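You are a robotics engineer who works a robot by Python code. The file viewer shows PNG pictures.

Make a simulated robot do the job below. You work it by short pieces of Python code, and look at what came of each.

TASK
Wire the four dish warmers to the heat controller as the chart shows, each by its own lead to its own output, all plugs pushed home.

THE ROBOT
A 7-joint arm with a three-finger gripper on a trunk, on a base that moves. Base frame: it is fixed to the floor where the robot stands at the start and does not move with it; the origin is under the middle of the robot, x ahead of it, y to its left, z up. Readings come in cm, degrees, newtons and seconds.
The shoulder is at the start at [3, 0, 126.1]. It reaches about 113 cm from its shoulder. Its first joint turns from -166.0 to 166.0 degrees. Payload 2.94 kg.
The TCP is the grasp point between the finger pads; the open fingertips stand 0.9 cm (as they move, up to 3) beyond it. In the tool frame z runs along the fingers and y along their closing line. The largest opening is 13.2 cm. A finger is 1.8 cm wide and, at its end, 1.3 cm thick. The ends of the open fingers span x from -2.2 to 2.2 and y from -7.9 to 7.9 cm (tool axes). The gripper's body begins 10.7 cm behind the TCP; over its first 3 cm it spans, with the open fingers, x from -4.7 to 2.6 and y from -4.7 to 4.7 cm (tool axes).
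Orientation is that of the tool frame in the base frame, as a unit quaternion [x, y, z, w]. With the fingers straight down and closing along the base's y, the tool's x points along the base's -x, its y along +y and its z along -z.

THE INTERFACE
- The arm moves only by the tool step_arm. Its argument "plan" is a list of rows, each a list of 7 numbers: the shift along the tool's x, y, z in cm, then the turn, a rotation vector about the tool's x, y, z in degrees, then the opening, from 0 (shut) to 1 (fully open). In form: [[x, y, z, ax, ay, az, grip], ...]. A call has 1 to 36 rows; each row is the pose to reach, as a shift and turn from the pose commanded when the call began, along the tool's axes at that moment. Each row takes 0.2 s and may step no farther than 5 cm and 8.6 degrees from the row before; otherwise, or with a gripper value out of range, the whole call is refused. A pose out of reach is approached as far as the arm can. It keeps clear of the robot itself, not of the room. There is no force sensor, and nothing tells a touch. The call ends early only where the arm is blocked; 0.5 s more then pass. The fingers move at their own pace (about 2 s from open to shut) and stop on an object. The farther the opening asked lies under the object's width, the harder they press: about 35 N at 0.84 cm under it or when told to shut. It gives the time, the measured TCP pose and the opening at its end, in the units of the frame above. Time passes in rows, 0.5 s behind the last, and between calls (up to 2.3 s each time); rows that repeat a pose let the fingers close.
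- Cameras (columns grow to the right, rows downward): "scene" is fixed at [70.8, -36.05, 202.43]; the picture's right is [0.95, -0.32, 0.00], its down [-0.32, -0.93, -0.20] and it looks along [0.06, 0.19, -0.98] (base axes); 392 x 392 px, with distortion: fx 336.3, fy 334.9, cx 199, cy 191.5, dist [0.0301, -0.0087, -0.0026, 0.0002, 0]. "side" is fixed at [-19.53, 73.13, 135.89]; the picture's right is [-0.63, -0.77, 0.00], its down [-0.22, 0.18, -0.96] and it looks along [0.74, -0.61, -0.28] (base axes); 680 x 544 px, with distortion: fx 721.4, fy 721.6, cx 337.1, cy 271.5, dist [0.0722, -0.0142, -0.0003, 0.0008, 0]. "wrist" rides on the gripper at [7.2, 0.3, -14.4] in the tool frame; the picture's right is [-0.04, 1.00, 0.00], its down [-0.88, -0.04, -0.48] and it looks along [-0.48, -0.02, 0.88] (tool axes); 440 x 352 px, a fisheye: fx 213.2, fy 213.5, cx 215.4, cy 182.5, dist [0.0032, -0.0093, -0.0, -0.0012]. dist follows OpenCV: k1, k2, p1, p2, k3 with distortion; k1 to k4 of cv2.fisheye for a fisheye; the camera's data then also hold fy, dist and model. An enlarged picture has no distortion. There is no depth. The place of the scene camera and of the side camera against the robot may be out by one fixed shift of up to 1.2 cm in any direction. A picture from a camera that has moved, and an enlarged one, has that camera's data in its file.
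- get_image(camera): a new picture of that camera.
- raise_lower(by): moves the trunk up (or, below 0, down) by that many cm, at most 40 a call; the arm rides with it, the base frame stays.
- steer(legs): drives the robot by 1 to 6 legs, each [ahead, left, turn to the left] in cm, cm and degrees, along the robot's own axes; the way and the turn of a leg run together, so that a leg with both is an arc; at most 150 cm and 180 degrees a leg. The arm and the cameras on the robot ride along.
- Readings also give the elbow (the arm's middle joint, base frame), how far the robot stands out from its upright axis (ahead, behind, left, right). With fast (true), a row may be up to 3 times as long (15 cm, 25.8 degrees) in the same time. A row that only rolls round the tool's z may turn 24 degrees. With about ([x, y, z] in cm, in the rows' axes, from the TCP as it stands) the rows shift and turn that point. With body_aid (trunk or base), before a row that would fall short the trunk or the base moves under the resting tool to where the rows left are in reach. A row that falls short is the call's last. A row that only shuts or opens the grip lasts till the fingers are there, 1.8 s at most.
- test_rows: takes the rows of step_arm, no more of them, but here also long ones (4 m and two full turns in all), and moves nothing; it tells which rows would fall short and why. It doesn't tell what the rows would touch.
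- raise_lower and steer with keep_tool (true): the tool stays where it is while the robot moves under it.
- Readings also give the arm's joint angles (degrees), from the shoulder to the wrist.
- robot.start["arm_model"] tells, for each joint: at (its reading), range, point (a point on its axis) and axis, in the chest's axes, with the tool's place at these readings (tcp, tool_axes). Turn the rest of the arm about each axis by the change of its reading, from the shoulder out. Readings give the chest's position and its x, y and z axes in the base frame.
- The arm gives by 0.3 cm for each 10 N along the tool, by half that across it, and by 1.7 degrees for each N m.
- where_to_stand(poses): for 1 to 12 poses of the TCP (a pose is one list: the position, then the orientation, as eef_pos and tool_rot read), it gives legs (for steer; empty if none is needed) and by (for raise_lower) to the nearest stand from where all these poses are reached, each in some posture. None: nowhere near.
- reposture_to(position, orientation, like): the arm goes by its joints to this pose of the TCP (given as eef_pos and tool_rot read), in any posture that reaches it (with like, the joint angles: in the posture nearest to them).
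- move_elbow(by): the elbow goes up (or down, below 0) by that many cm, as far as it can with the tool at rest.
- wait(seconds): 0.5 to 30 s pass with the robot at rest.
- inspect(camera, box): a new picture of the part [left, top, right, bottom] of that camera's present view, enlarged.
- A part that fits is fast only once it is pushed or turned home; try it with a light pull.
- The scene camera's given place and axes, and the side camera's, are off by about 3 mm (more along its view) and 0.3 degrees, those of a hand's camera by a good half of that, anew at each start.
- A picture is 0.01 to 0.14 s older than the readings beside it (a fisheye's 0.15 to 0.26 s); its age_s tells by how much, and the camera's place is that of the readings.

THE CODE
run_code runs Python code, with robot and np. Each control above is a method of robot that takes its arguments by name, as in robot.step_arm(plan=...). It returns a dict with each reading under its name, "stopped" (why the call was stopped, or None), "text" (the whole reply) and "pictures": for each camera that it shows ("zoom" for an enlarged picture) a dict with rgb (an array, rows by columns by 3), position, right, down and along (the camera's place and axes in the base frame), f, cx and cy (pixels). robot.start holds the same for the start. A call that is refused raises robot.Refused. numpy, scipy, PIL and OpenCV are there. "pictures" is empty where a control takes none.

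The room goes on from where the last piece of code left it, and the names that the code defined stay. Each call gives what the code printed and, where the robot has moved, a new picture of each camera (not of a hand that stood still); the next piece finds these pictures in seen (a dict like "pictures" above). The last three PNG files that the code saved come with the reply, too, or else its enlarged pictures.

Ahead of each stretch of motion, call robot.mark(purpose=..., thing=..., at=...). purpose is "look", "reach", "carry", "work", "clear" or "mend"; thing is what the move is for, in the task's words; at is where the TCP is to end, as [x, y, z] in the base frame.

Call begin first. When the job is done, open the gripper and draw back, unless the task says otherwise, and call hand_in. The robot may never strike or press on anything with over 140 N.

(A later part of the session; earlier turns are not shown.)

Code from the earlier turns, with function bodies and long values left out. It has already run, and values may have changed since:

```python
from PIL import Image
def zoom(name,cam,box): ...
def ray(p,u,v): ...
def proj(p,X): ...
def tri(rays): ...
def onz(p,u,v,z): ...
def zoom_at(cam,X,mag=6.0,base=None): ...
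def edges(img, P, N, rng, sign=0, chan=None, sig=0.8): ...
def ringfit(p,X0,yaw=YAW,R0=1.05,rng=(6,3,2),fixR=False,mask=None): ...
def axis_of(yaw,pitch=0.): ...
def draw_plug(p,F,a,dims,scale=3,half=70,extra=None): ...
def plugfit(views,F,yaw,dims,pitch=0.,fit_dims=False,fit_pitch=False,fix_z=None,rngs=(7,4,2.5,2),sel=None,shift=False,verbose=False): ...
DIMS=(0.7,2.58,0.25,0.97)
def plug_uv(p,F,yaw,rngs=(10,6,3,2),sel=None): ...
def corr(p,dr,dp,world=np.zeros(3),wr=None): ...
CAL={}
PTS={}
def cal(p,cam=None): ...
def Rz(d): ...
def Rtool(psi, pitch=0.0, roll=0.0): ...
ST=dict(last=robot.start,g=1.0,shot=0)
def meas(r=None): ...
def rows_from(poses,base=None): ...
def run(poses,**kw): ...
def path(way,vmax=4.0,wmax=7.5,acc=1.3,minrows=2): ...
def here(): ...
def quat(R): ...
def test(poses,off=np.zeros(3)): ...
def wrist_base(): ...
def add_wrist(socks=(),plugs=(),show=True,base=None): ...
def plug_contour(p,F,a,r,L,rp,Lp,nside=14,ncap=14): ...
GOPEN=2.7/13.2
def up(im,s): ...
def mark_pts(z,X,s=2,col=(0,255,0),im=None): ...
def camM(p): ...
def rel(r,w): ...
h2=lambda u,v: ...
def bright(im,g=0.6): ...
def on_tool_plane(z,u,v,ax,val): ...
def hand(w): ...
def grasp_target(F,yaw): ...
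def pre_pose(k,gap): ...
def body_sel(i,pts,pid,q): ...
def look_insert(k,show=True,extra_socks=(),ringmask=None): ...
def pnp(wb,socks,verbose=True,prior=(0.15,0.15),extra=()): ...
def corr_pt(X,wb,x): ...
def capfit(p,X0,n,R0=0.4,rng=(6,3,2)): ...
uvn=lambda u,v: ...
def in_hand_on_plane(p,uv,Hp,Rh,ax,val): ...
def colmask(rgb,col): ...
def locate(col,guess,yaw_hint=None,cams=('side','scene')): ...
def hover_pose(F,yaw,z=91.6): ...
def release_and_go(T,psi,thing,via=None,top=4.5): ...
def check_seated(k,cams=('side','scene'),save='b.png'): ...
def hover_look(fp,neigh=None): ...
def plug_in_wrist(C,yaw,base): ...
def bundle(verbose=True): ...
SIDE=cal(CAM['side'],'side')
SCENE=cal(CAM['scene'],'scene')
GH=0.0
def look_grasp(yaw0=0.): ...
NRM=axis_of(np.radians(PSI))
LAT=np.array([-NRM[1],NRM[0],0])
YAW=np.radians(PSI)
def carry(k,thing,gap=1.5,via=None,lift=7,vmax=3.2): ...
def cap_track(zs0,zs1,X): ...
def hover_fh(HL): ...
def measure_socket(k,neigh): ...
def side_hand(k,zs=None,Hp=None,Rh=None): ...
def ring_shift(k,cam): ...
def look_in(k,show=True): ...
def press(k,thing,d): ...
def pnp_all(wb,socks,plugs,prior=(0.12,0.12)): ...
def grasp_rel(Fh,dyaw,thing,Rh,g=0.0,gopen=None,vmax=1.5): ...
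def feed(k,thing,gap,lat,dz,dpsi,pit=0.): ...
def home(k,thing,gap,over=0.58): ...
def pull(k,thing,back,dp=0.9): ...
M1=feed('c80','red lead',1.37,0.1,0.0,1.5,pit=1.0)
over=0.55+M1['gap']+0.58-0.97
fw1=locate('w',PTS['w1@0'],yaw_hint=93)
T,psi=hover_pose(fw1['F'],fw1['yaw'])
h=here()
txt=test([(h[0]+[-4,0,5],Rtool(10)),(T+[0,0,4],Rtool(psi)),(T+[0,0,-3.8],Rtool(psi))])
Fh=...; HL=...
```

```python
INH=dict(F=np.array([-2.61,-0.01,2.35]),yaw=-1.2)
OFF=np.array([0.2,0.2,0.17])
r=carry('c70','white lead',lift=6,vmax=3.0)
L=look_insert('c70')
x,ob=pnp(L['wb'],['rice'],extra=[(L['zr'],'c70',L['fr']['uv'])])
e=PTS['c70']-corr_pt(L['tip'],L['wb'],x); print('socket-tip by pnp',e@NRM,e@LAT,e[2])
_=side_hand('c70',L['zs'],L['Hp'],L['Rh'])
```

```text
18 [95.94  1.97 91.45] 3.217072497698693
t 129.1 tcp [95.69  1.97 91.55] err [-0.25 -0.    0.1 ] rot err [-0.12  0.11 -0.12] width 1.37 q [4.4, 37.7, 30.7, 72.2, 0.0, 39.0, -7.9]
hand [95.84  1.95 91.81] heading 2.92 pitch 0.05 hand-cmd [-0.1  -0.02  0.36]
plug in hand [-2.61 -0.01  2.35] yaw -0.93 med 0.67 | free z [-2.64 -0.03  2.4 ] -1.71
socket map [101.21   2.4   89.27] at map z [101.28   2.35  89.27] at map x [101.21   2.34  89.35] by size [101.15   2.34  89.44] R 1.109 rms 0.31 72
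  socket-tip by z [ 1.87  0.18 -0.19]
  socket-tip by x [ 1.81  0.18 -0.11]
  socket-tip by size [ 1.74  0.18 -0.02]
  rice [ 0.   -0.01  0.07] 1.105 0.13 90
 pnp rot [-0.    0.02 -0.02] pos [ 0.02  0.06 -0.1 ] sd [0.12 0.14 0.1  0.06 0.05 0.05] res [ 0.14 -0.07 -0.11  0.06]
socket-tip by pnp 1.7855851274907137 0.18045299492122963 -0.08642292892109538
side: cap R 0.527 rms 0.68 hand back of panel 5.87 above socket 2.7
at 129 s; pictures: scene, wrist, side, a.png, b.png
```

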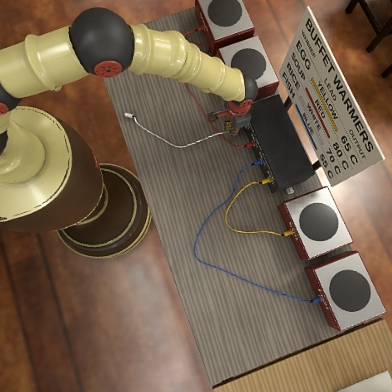

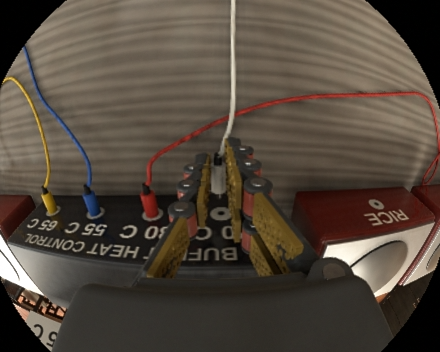

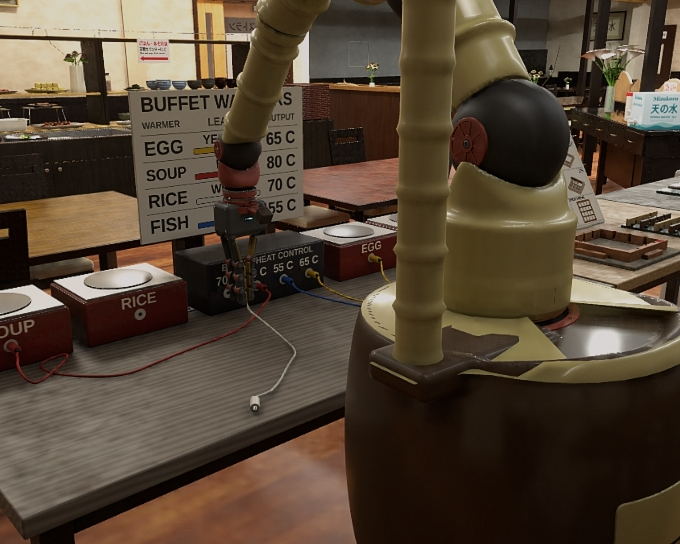

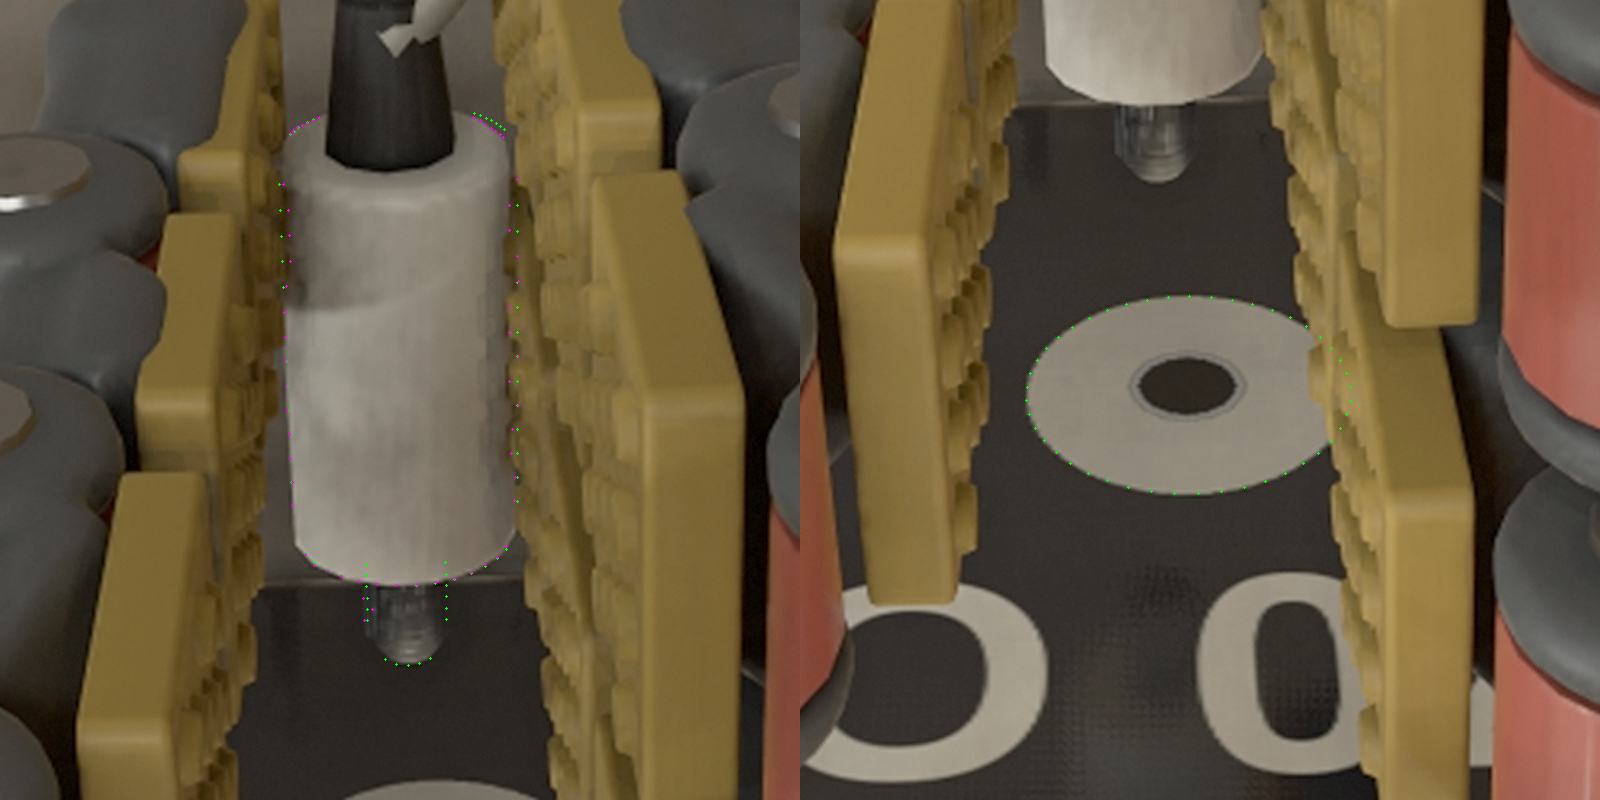

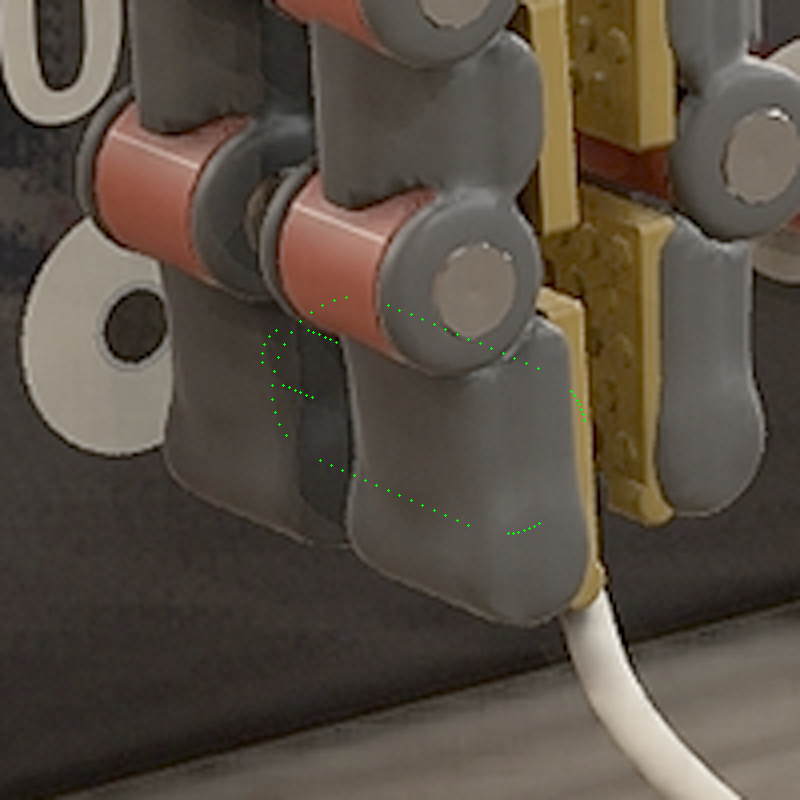

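```python
zs=L['zs']; c=proj(zs,L['g']['F']-axis_of(L['g']['yaw'],L['g']['pitch'])*0.9)[0].astype(int)
o,d=ray(zs,(474+.5)/4-.5+c[0]-100,(290+.5)/4-.5+c[1]-100)
Pn=PTS['c70']+LAT*(1.9-0.18-0.03); X=o+d*((Pn-o)@LAT)/(d@LAT); e=X-PTS['c70']; hs=e[2]-0.22
print('hand back',-e@NRM-2.35,'above',hs,'dz',2.35-hs)
dz=float(np.clip(0.5*(-0.07+(2.35-hs+0.04)),-0.15,0.02)); print(dz)
INH['yaw']=-1.2
M1=feed('c70','white lead',1.8,0.18,dz,0.6)
if 0.35<M1['gap']<0.75:
    M2=home('c70','white lead',M1['gap'])
```

```text
hand back 5.358521472413251 above 2.3715863793018586 dz -0.02158637930185847
-0.02579318965092924
t 130.8 tcp [97.89  2.23 91.56] err [-0.39  0.03  0.13] rot err [-0.13  0.45 -0.38] width 1.37 q [4.0, 41.2, 28.7, 68.1, -0.1, 42.1, -7.9]
hand [98.05  2.21 91.77] heading 3.3 pitch -0.33 hand-cmd [-0.23  0.01  0.35]
plug in hand [-2.62 -0.02  2.35] yaw -1.0 med 0.87
ring rms 0.45 26 | body front to panel 0.62 lateral 0.01
t 132.1 tcp [98.46  2.28 91.5 ] err [-1.02  0.04 -0.01] rot err [-0.07  1.36 -0.27] width 1.37 q [3.9, 42.7, 28.0, 66.5, -0.1, 43.0, -8.1]
hand [98.52  2.24 91.6 ] heading 3.62 pitch -0.41 hand-cmd [-0.96 -0.    0.1 ]
plug in hand [-2.62 -0.06  2.35] yaw -2.95 med 1.03
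ring rms 0.19 24 | body front to panel 0.06 lateral 0.03
at 132 s; pictures: scene, wrist, side, a.png
```

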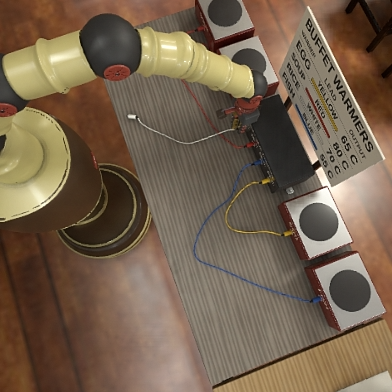

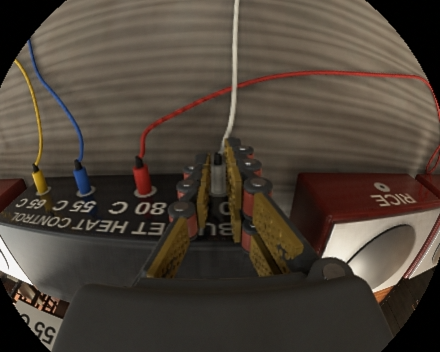

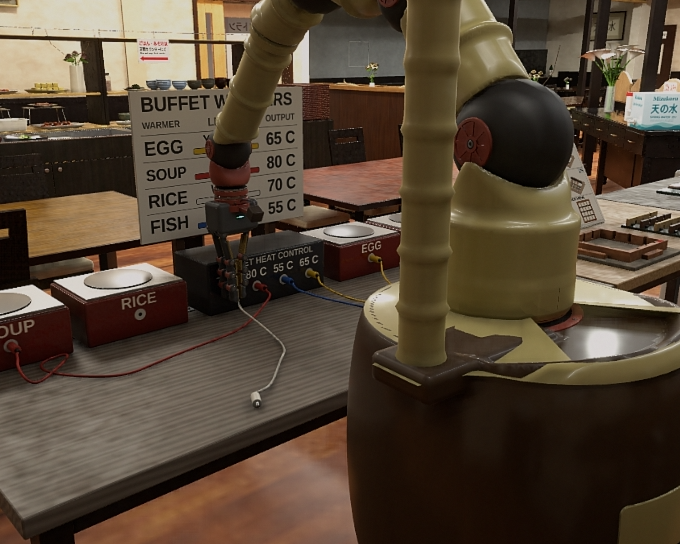

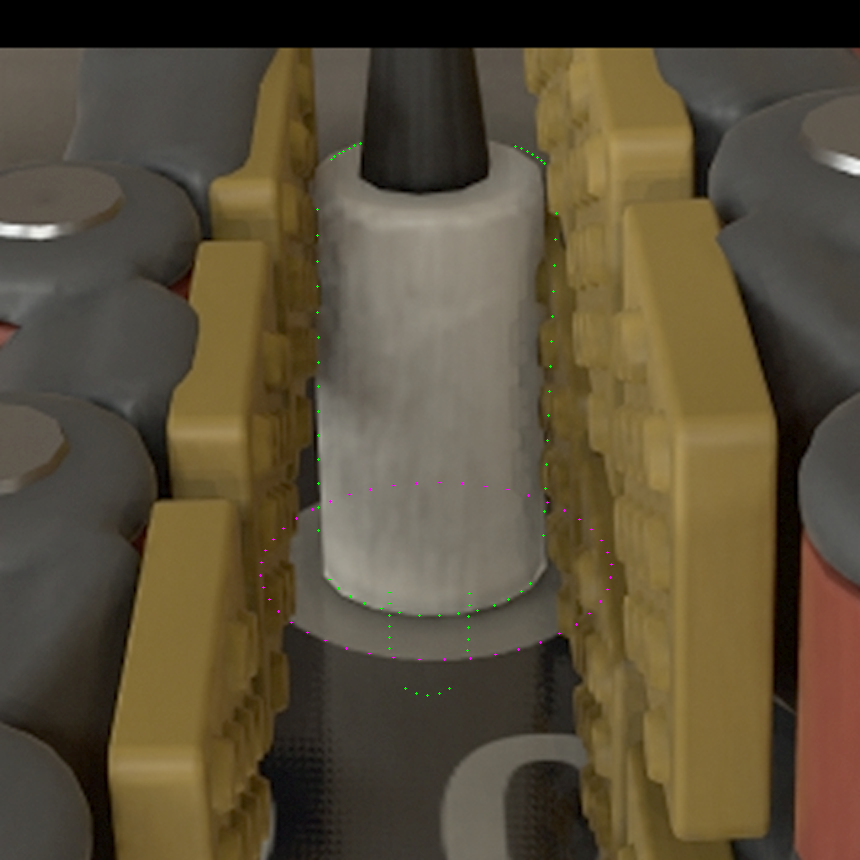

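```python
h=here(); T=h[0]+NRM*0.12+[0,0,0.13]
robot.mark(purpose='work',thing='white lead',at=list(T))
run(path([h,(T,h[1],GH,h[3])],vmax=0.3,acc=0.15))
M3=look_in('c70')
over=0.55+M1['gap']+0.58+0.12-0.97; print('overtravel',over)
if M3['gap']<0.025:
    h=here(); T=h[0]-NRM*(over+0.1)+[0,0,-0.22]
    robot.mark(purpose='work',thing='white lead',at=list(T))
    run(path([h,(T,h[1],GH,0.0)],vmax=0.3,acc=0.2))
    M4=look_in('c70')
```

```text
t 132.9 tcp [98.49  2.27 91.49] err [-1.11  0.02 -0.15] rot err [-0.2   1.7  -0.26] width 1.37 q [3.9, 43.1, 27.7, 66.1, -0.1, 43.6, -8.1]
hand [98.56  2.32 91.54] heading 3.59 pitch -0.75 hand-cmd [-1.04  0.07 -0.09]
plug in hand [-2.61 -0.06  2.35] yaw -2.93 med 1.1
ring rms 0.14 24 | body front to panel 0.06 lateral 0.03
overtravel 0.9016254844484799
at 133 s; pictures: scene, wrist, side, a.png
```

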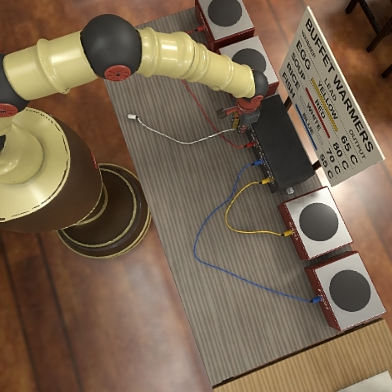

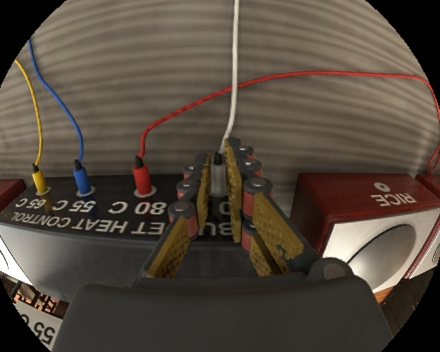

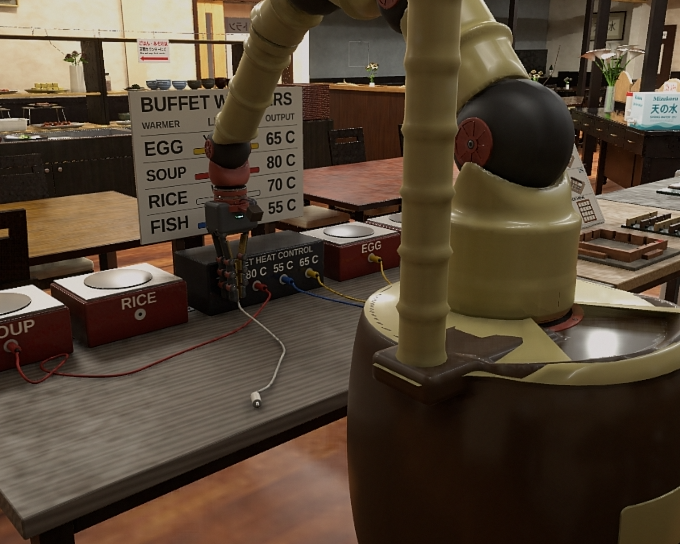

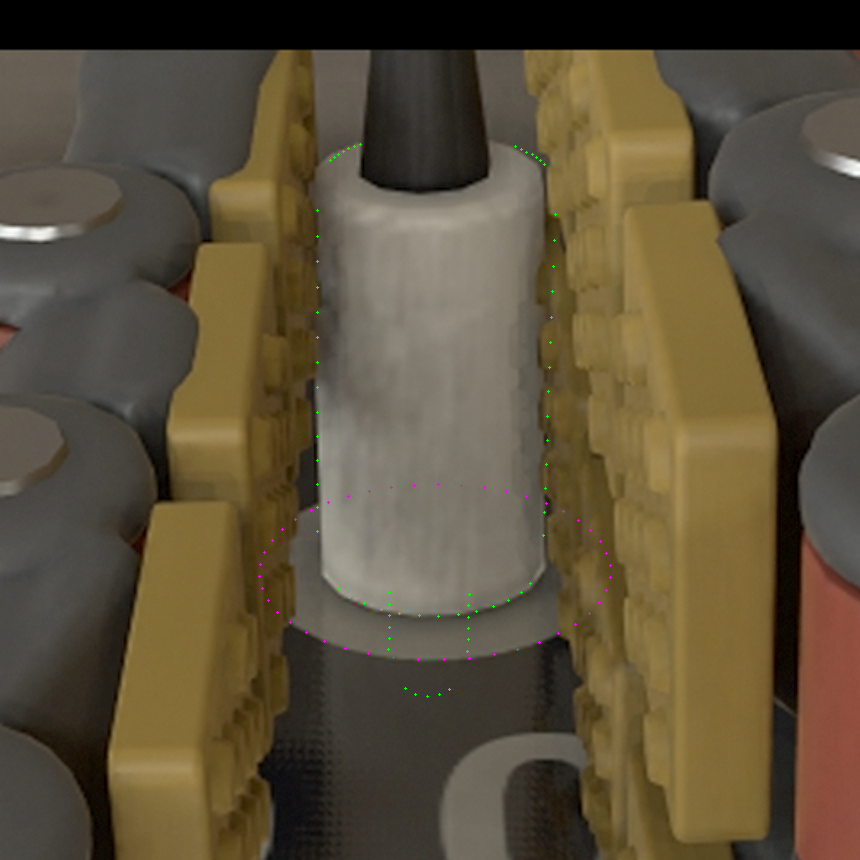

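```python
h=here(); T=h[0]-NRM*0.98+[0,0,-0.2]
robot.mark(purpose='work',thing='white lead',at=list(T))
run(path([h,(T,h[1],GH,0.0)],vmax=0.3,acc=0.2))
M4=look_in('c70')
```

```text
t 134.2 tcp [98.46  2.27 91.47] err [-0.16  0.06  0.03] rot err [-0.    0.11 -0.27] width 1.37 q [4.1, 41.7, 28.5, 67.5, 0.1, 42.2, -8.3]
hand [98.54  2.2  91.41] heading 3.58 pitch -0.16 hand-cmd [-0.08 -0.01 -0.02]
plug in hand [-2.61 -0.05  2.35] yaw -2.87 med 0.98
ring rms 0.15 24 | body front to panel 0.08 lateral 0.03
at 134 s; pictures: scene, wrist, side, a.png
```

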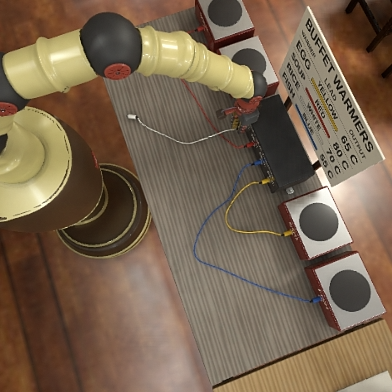

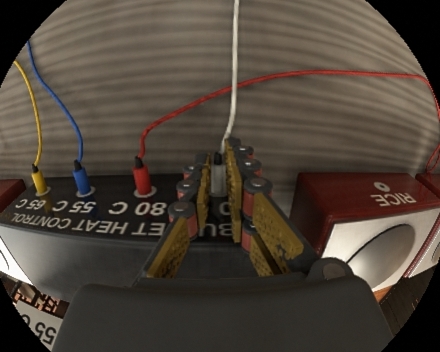

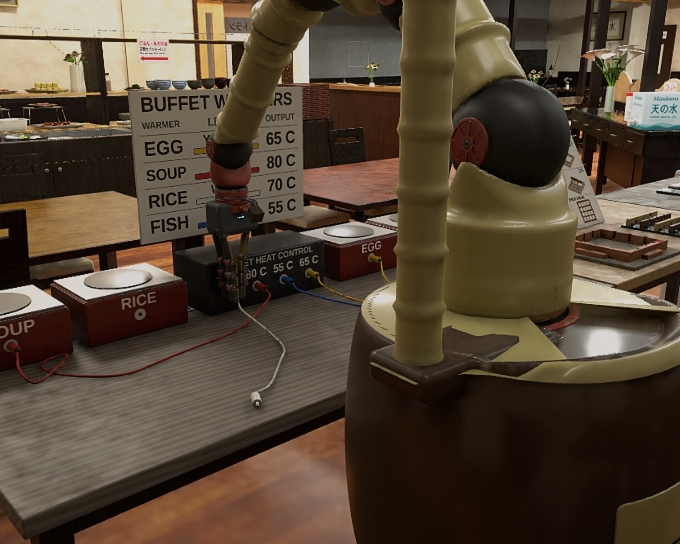

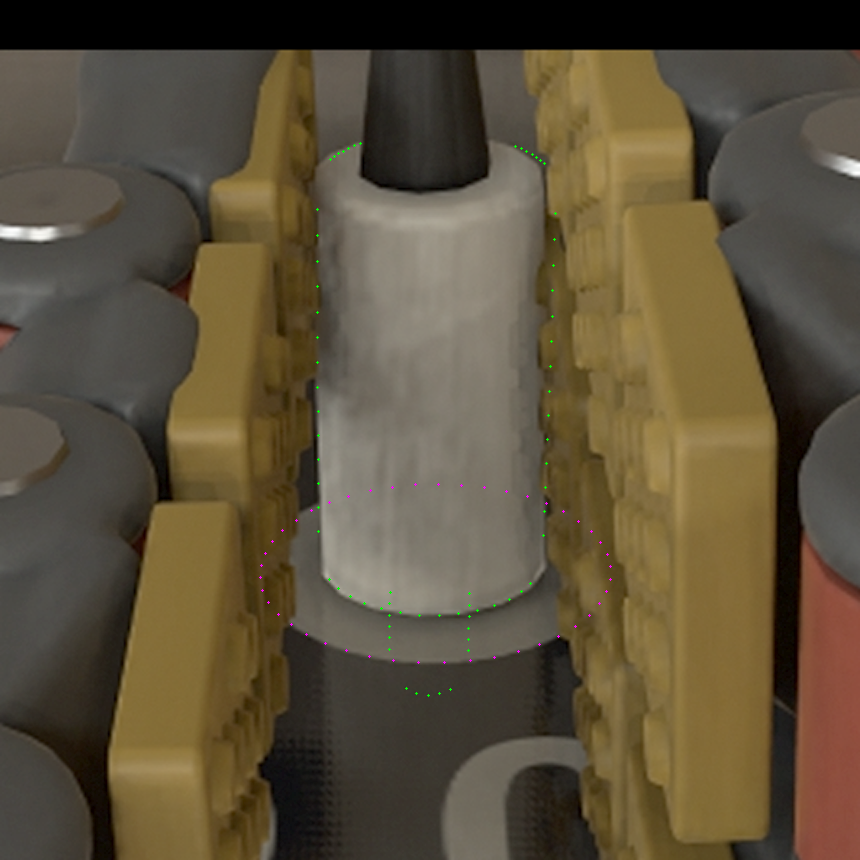

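```python
h=here()
robot.mark(purpose='clear',thing='white lead',at=list(h[0]))
run([(h[0],ST['cmd'][1],GOPEN)])
INH['yaw']=-1.5
M5=look_in('c70')
```

```text
t 135.1 tcp [98.61  2.24 91.62] err [-0.01  0.03  0.18] rot err [-0.22 -0.24 -0.15] width 2.72 q [4.0, 41.4, 28.6, 67.7, -0.1, 41.7, -8.1]
hand [98.65  2.13 91.63] heading 3.55 pitch 0.27 hand-cmd [ 0.03 -0.08  0.19]
plug in hand [-2.46  0.09  2.35] yaw 0.37 med 1.27
ring rms 0.21 26 | body front to panel 0.03 lateral -0.01
at 135 s; pictures: scene, wrist, side, a.png
```

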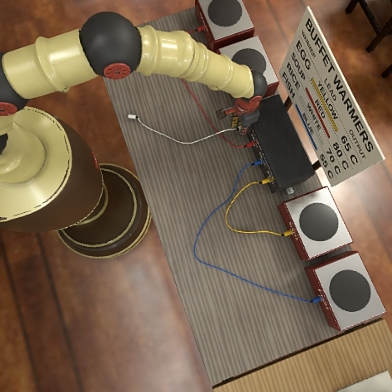

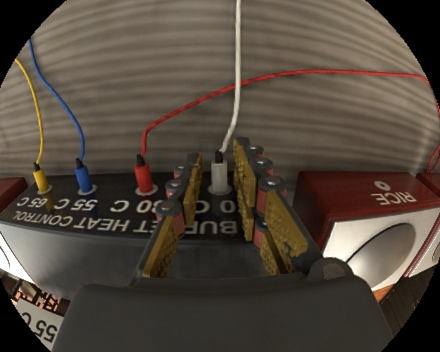

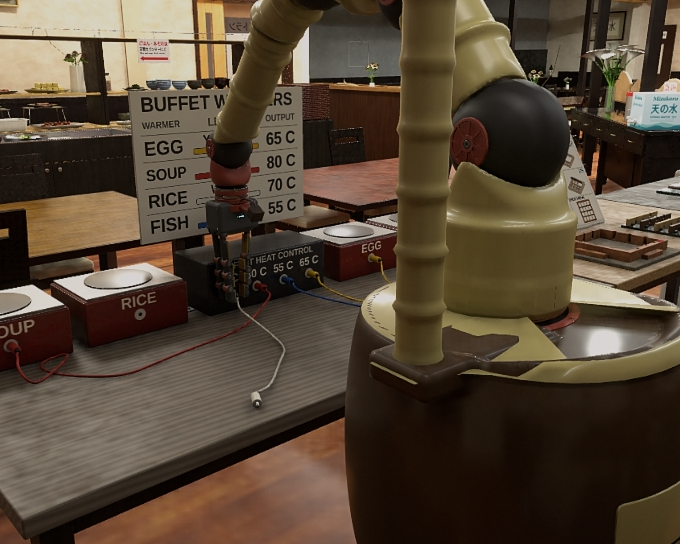

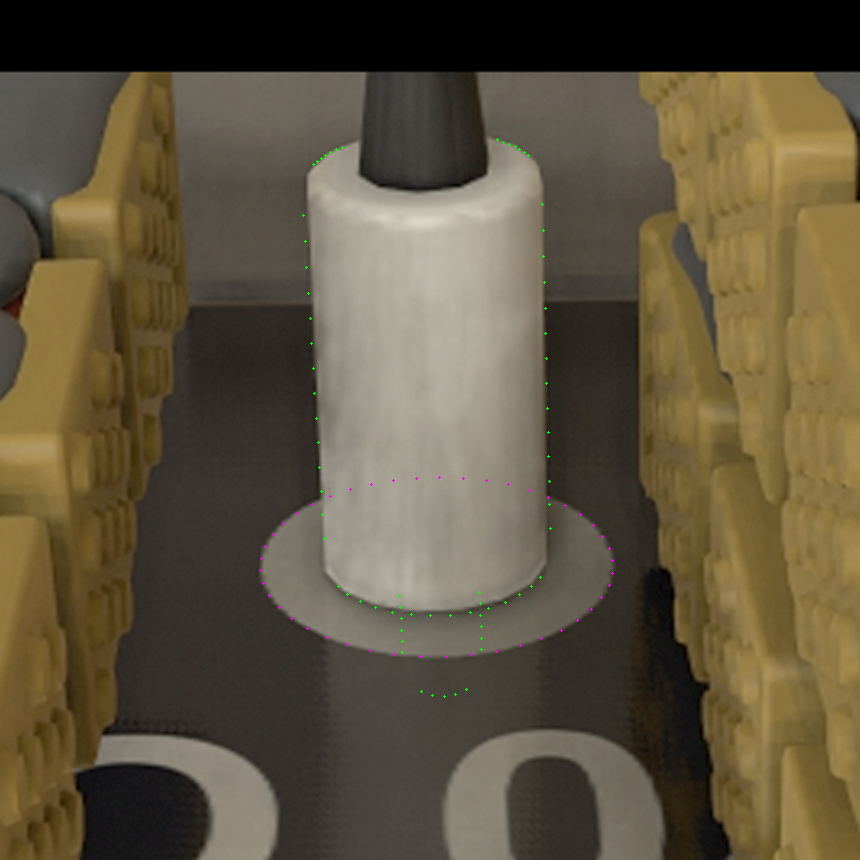

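```python
z1=M5['z1']; Hp,Rh=M5['Hp'],M5['Rh']
fr=ringfit(z1,M5['fr']['C'],yaw=YAW,R0=1.1,rng=(5,3,2),mask=lambda th,P:(np.sin(th)>-0.45))
o=z1['position']; S=o+(fr['C']-o)*1.103/fr['R']; Sh=Rh.T@(S-Hp); print('ring',fr['R'],fr['rms'],'socket in hand by size',Sh,'by map',Rh.T@(PTS['c70']-Hp))
for p0 in (0,2,4):
    g=plugfit([z1],S-NRM*0.03,YAW,(0.695,2.56,0.25,0.97),pitch=np.radians(p0),fix_z=S[2],rngs=(5,3,2,1.5),sel=lambda i,pts,pid,q:pid<3)
    print(p0,'gap',((S-g['F'])@NRM).round(3),'lat',((S-g['F'])@LAT).round(3),'yaw',np.degrees(g['yaw']).round(1),round(g['med'],2))
zs=cal(zoom_at('side',PTS['c70']-NRM*2,base=SIDE))
Image.fromarray(bright(draw_plug(zs,PTS['c70'],NRM,DIMS,4,110),0.6)).save('b.png')
zc=cal(zoom_at('scene',PTS['c70']-NRM*1,base=SCENE)); Image.fromarray(bright(draw_plug(zc,PTS['c70'],NRM,DIMS,6,60),0.7)).save('c.png')
```

```text
ring 1.0926331687234023 0.2704995112594207 socket in hand by size [-2.58  0.08  2.52] by map [-2.56  0.12  2.37]
0 gap 0.071 lat 0.01 yaw 3.1 0.45
2 gap 0.047 lat 0.008 yaw 3.1 0.32
4 gap 0.017 lat 0.006 yaw 3.2 0.28
at 135 s; pictures: b.png, c.png
```

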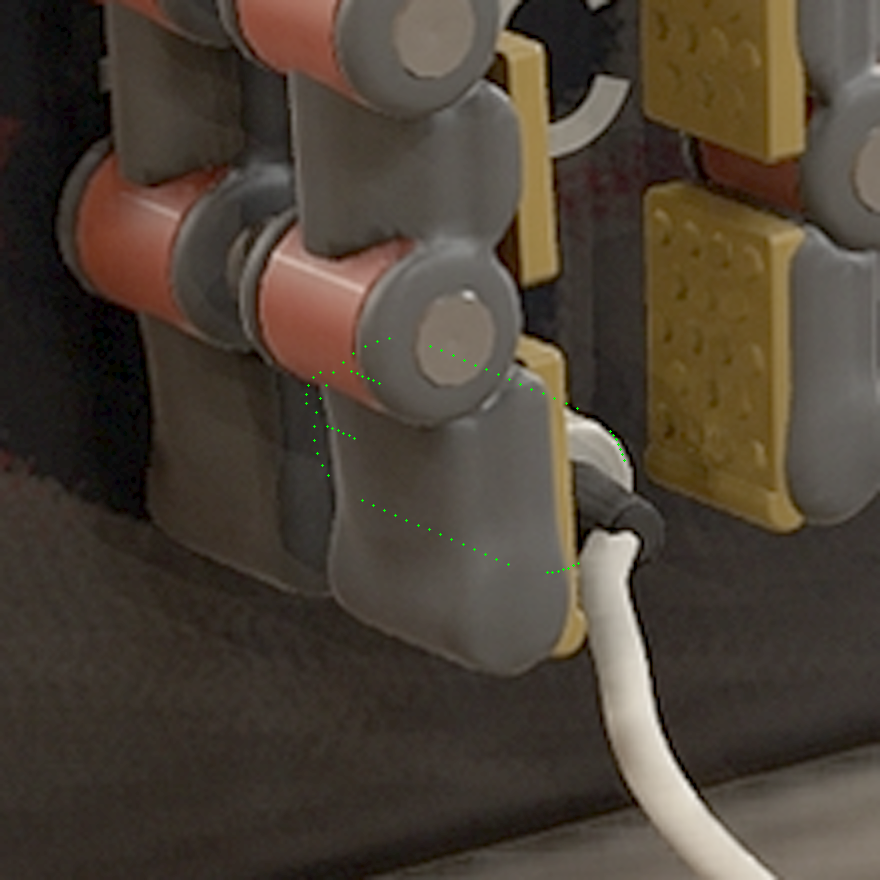

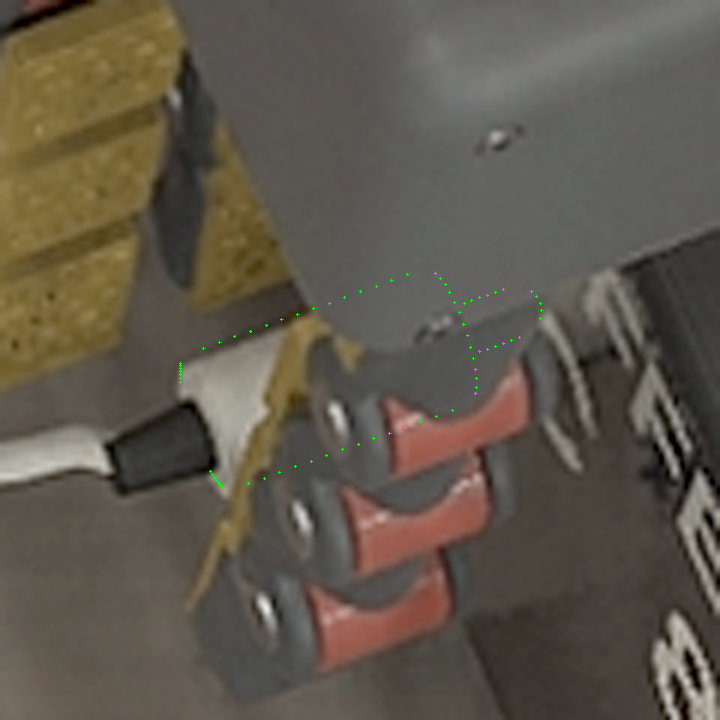

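```python
h=here(); Hp,Rh=M5['Hp'],M5['Rh']
Sh=np.array([-2.57,0.1,2.42]); Fw=Rh@(Sh+[0.04,0,0.02])     # plug front from the hand, world axes
want=np.array([-2.68,0.0,2.26]); psi=h[1]-0.25
hp0=np.degrees(np.arcsin(-Rh[2,0]))
RA=Rtool(3.3,2.2); TA=h[0]+Fw-RA@want
RB=Rtool(3.3,0.0); TB=h[0]+Rh@Sh-RB@want
print(TA-h[0],TB-h[0])
robot.mark(purpose='mend',thing='white lead',at=list(TA))
ps=path([h,(TA,psi,GOPEN,2.2)],vmax=0.3,acc=0.2); ps+=[(ps[-1][0],ps[-1][1],GH)]
run(ps)
INH=dict(F=want.copy(),yaw=-1.0)
M6=look_in('c70')
```

```text
[-0.23  0.09 -0.27] [-0.1   0.09 -0.15]
t 137.1 tcp [98.33  2.32 91.15] err [-0.06  0.02 -0.01] rot err [ 0.04  0.14 -0.01] width 1.35 q [4.1, 40.2, 29.7, 69.2, 0.6, 38.6, -8.6]
hand [98.4   2.36 91.29] heading 3.44 pitch 1.89 hand-cmd [0.01 0.06 0.13]
plug in hand [-2.76 -0.08  2.26] yaw -3.12 med 1.12
ring rms 0.2 26 | body front to panel 0.04 lateral 0.02
at 137 s; pictures: scene, wrist, side, a.png
```

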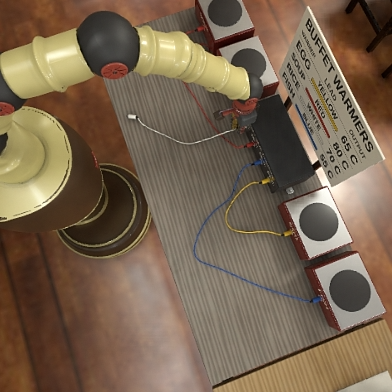

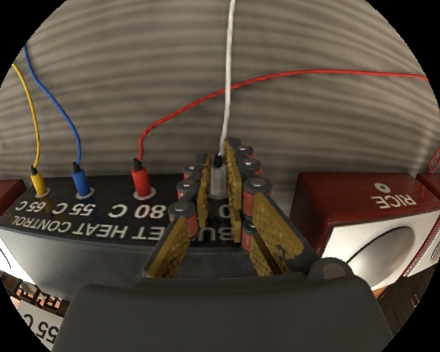

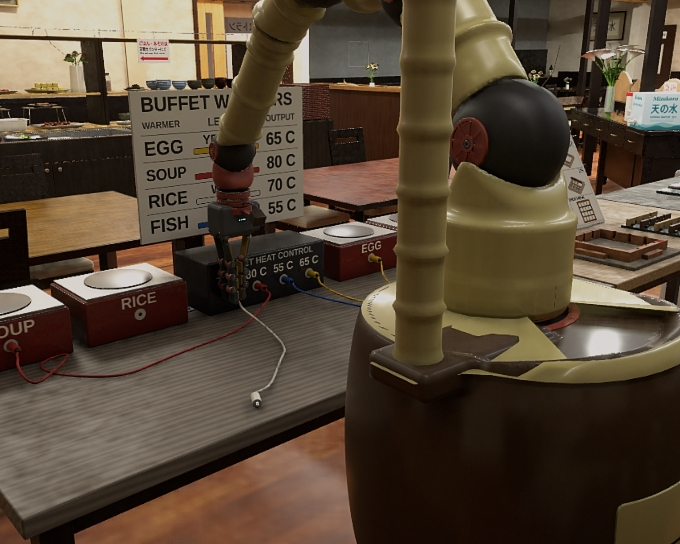

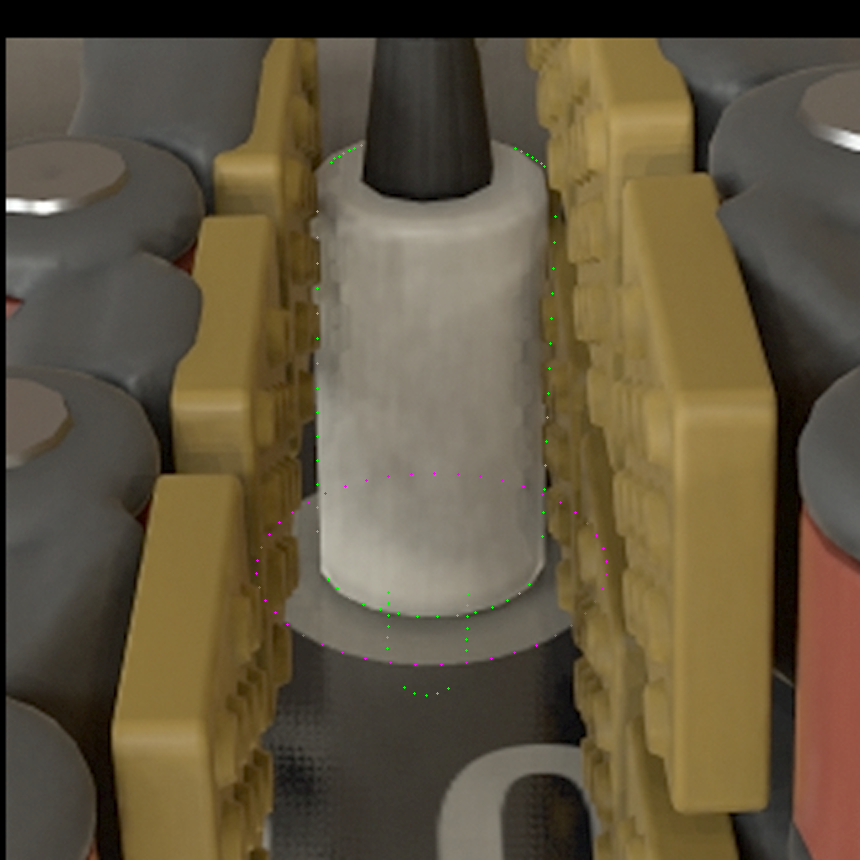

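```python
h=here(); Fh_=np.array([-2.76,-0.06,2.26]); INH=dict(F=Fh_.copy(),yaw=-2.0)
Fw=Rtool(h[1],h[3])@Fh_; psi=h[1]+0.5
TB=h[0]+Fw-Rtool(psi,-0.7)@Fh_+[0,0,0.05]
T=TB+NRM*0.72+[0,0,0.1]; print(TB-h[0])
robot.mark(purpose='mend',thing='white lead',at=list(T))
run(path([h,(TB,psi,GH,-0.9),(T,psi,GH,0.2)],vmax=0.25,acc=0.2))
M7=look_in('c70')
```

```text
[ 0.11 -0.02  0.19]
t 138.2 tcp [98.37  2.31 91.37] err [-0.86  0.   -0.08] rot err [-0.15  0.88 -0.28] width 1.35 q [3.9, 42.5, 28.1, 66.7, -0.2, 43.1, -7.9]
hand [98.46  2.27 91.35] heading 3.67 pitch -0.76 hand-cmd [-0.77 -0.04 -0.1 ]
plug in hand [-2.75 -0.1   2.26] yaw -4.7 med 1.28
ring rms 0.16 25 | body front to panel 0.01 lateral 0.03
at 138 s; pictures: scene, wrist, side, a.png
```

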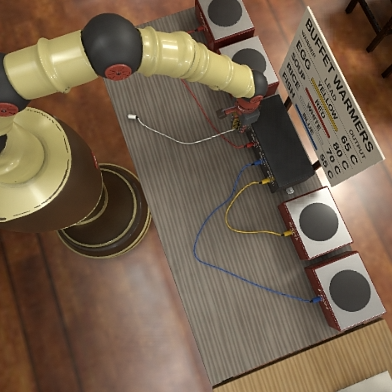

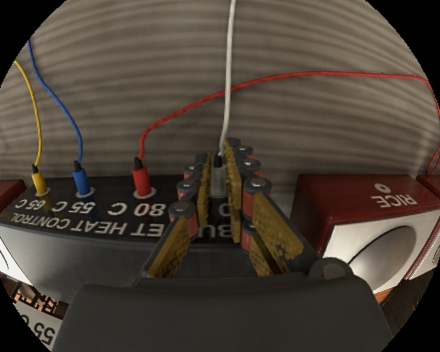

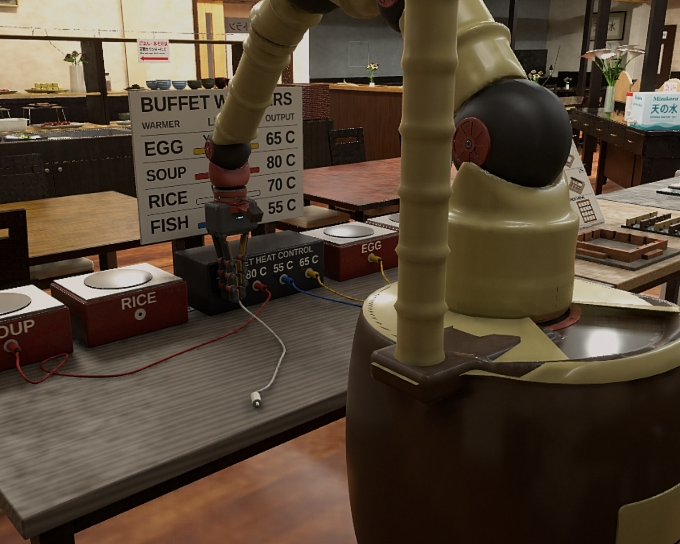

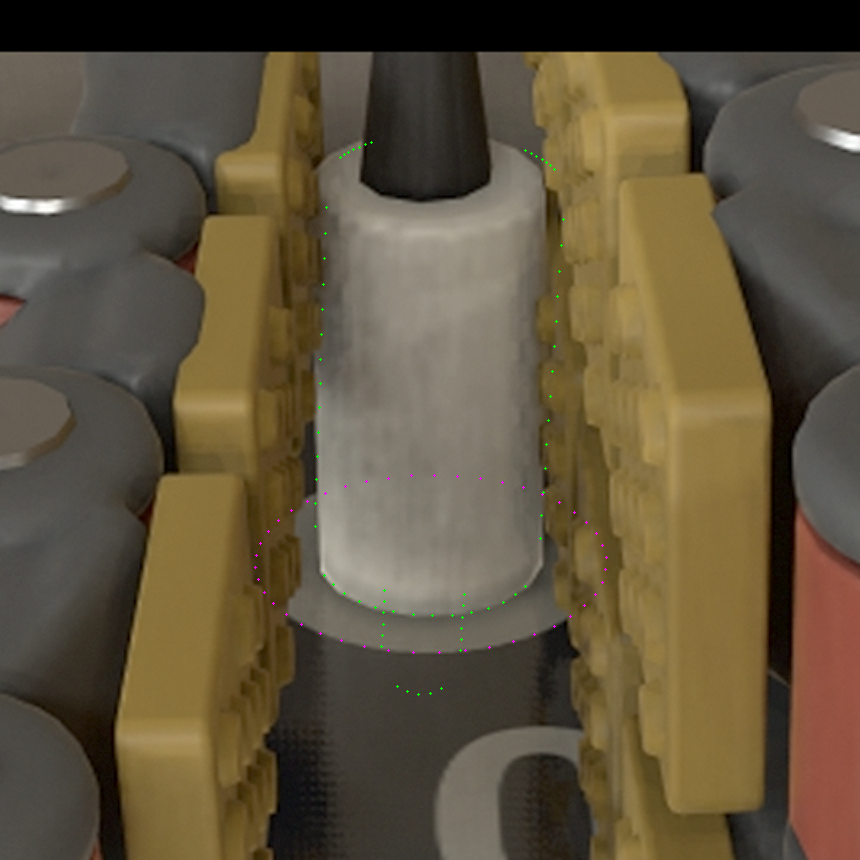

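```python
h=here(); T=h[0]-NRM*0.98+[0,0,-0.15]
robot.mark(purpose='work',thing='white lead',at=list(T))
run(path([h,(T,h[1],GH,-0.7)],vmax=0.3,acc=0.2))
M8=look_in('c70'); Image.open('a.png').save('b.png')
fw2=locate('w',onz(SCENE,132,117,CAL['zp']),yaw_hint=140)
```

```text
t 139.3 tcp [98.36  2.3  91.35] err [0.11 0.03 0.05] rot err [-0.31 -0.37 -0.28] width 1.35 q [3.8, 41.7, 28.5, 67.6, -0.5, 42.3, -7.9]
hand [98.65  2.38 91.28] heading 3.83 pitch -0.45 hand-cmd [ 0.41  0.1  -0.02]
plug in hand [-2.76 -0.09  2.26] yaw -4.13 med 1.04
ring rms 0.14 25 | body front to panel 0.0 lateral 0.02
plug F [62.9  20.68 85.77] yaw 153.7 med 0.32
at 139 s; pictures: scene, wrist, side, b.png, a.png
```

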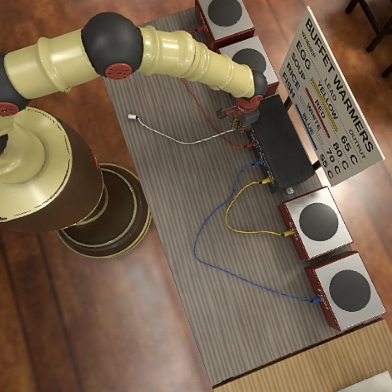

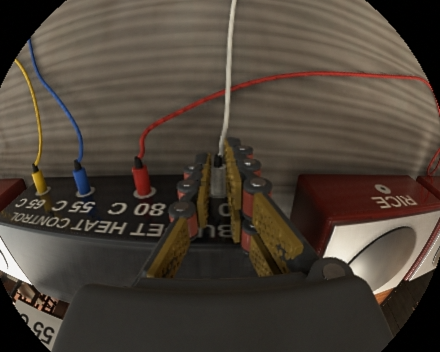

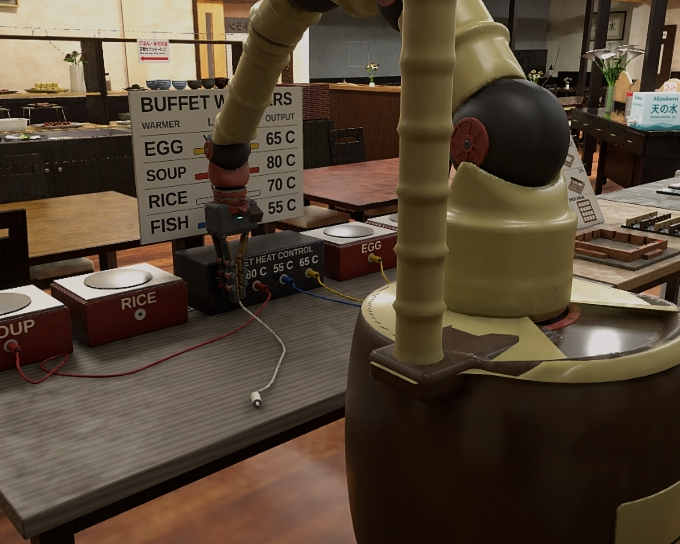

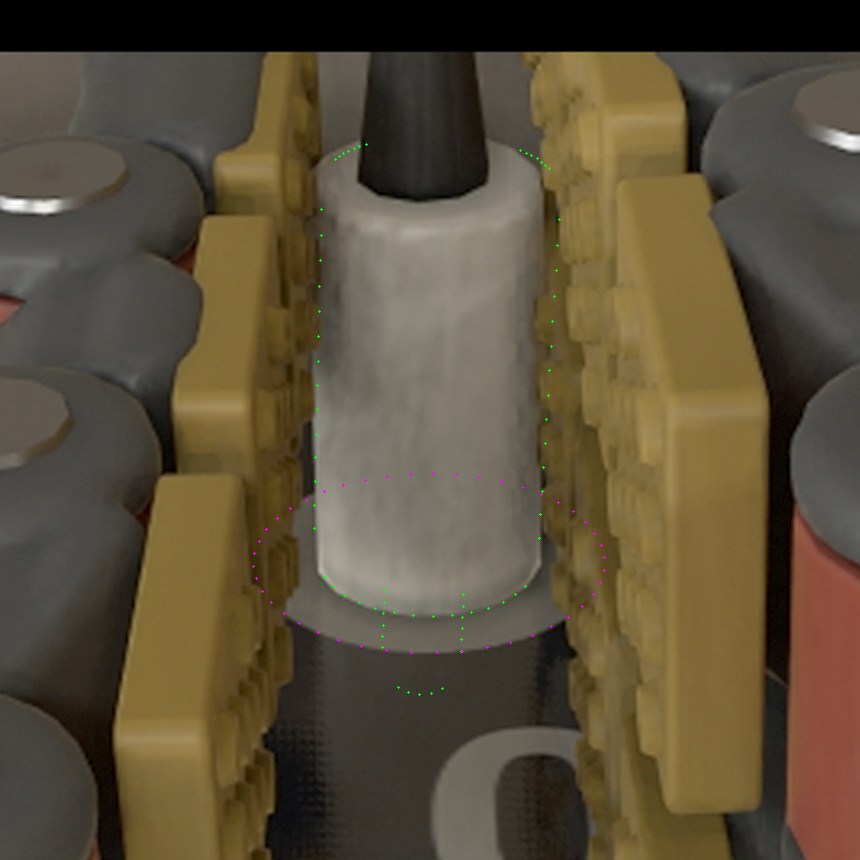

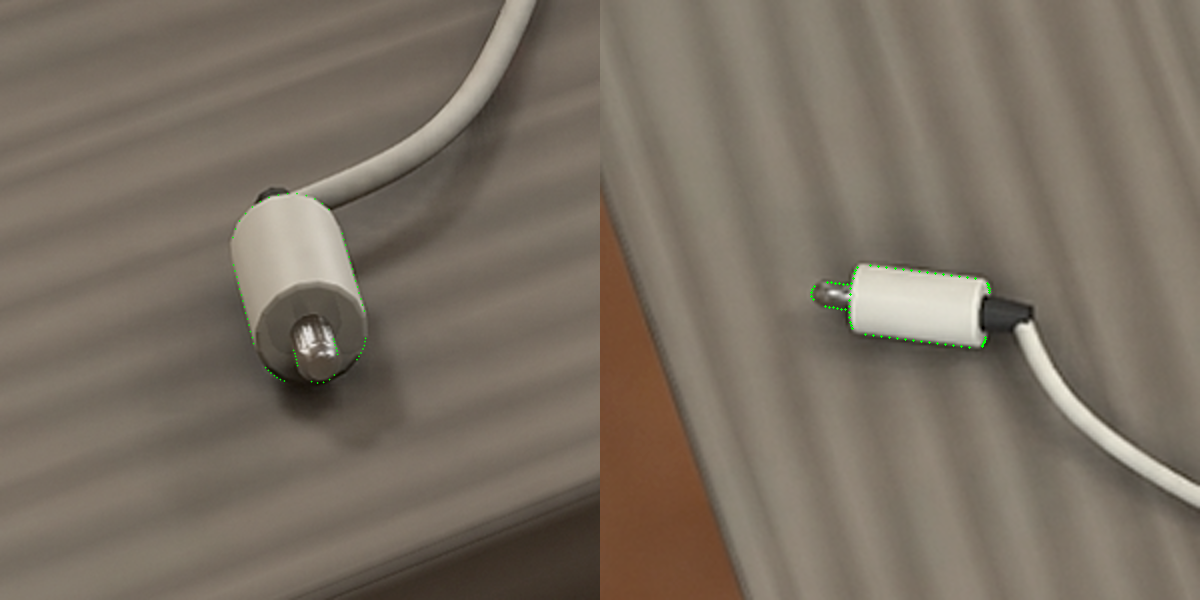

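```python
OFFT=np.array([0.0,0.0,-0.15])
T,psi=hover_pose(fw2['F'],fw2['yaw']); print(T,psi)
h=here()
txt=test([(h[0]+[-4,0,5],Rtool(10)),(np.array([80,10,97.]),Rtool(80)),(T+[0,0,4],Rtool(psi)),(T+[0,0,-3.8],Rtool(psi))]); print(txt)
if 'every row' in txt:
    r=release_and_go(T,psi,('white lead','white lead'))
    _=check_seated('c70')
    HL=hover_look(fw2); Fh=hover_fh(HL); print(Fh)
```

```text
[65.05 19.62 91.45] 153.6558170404976
every row is in reach
t 140.4 tcp [98.19  2.39 91.35] err [-0.06  0.12  0.05] rot err [-0.31 -0.37 -0.28] width 2.69 q [3.7, 41.4, 28.6, 67.9, -0.5, 42.2, -7.8]
24
t 145.7 tcp [65.06 19.72 91.47] err [0.01 0.1  0.02] rot err [-0.11  0.03 -0.14] width 2.69 q [-19.6, 6.7, 48.2, 112.0, -0.7, 12.8, -133.8]
c70 gap -0.03 lat -0.08 dz 0.27 yaw 3.8 pitch -8.2 med 0.34
hand [65.01 19.71 91.52] heading 153.39 hand-cmd (tool) [-0.08 -0.06 -0.07] eef-cmd [-0.04 -0.1  -0.02]
plug wrist [62.73 20.68 85.77] 154.0 med 0.57 fixed [62.9  20.68 85.77] 153.7 in hand [-2.49  0.15  5.74]
depth by size/reading/command [5.78 5.74 5.86]
[-2.52  0.15  5.8 ]
at 146 s; pictures: scene, wrist, side, b.png, a.png
```

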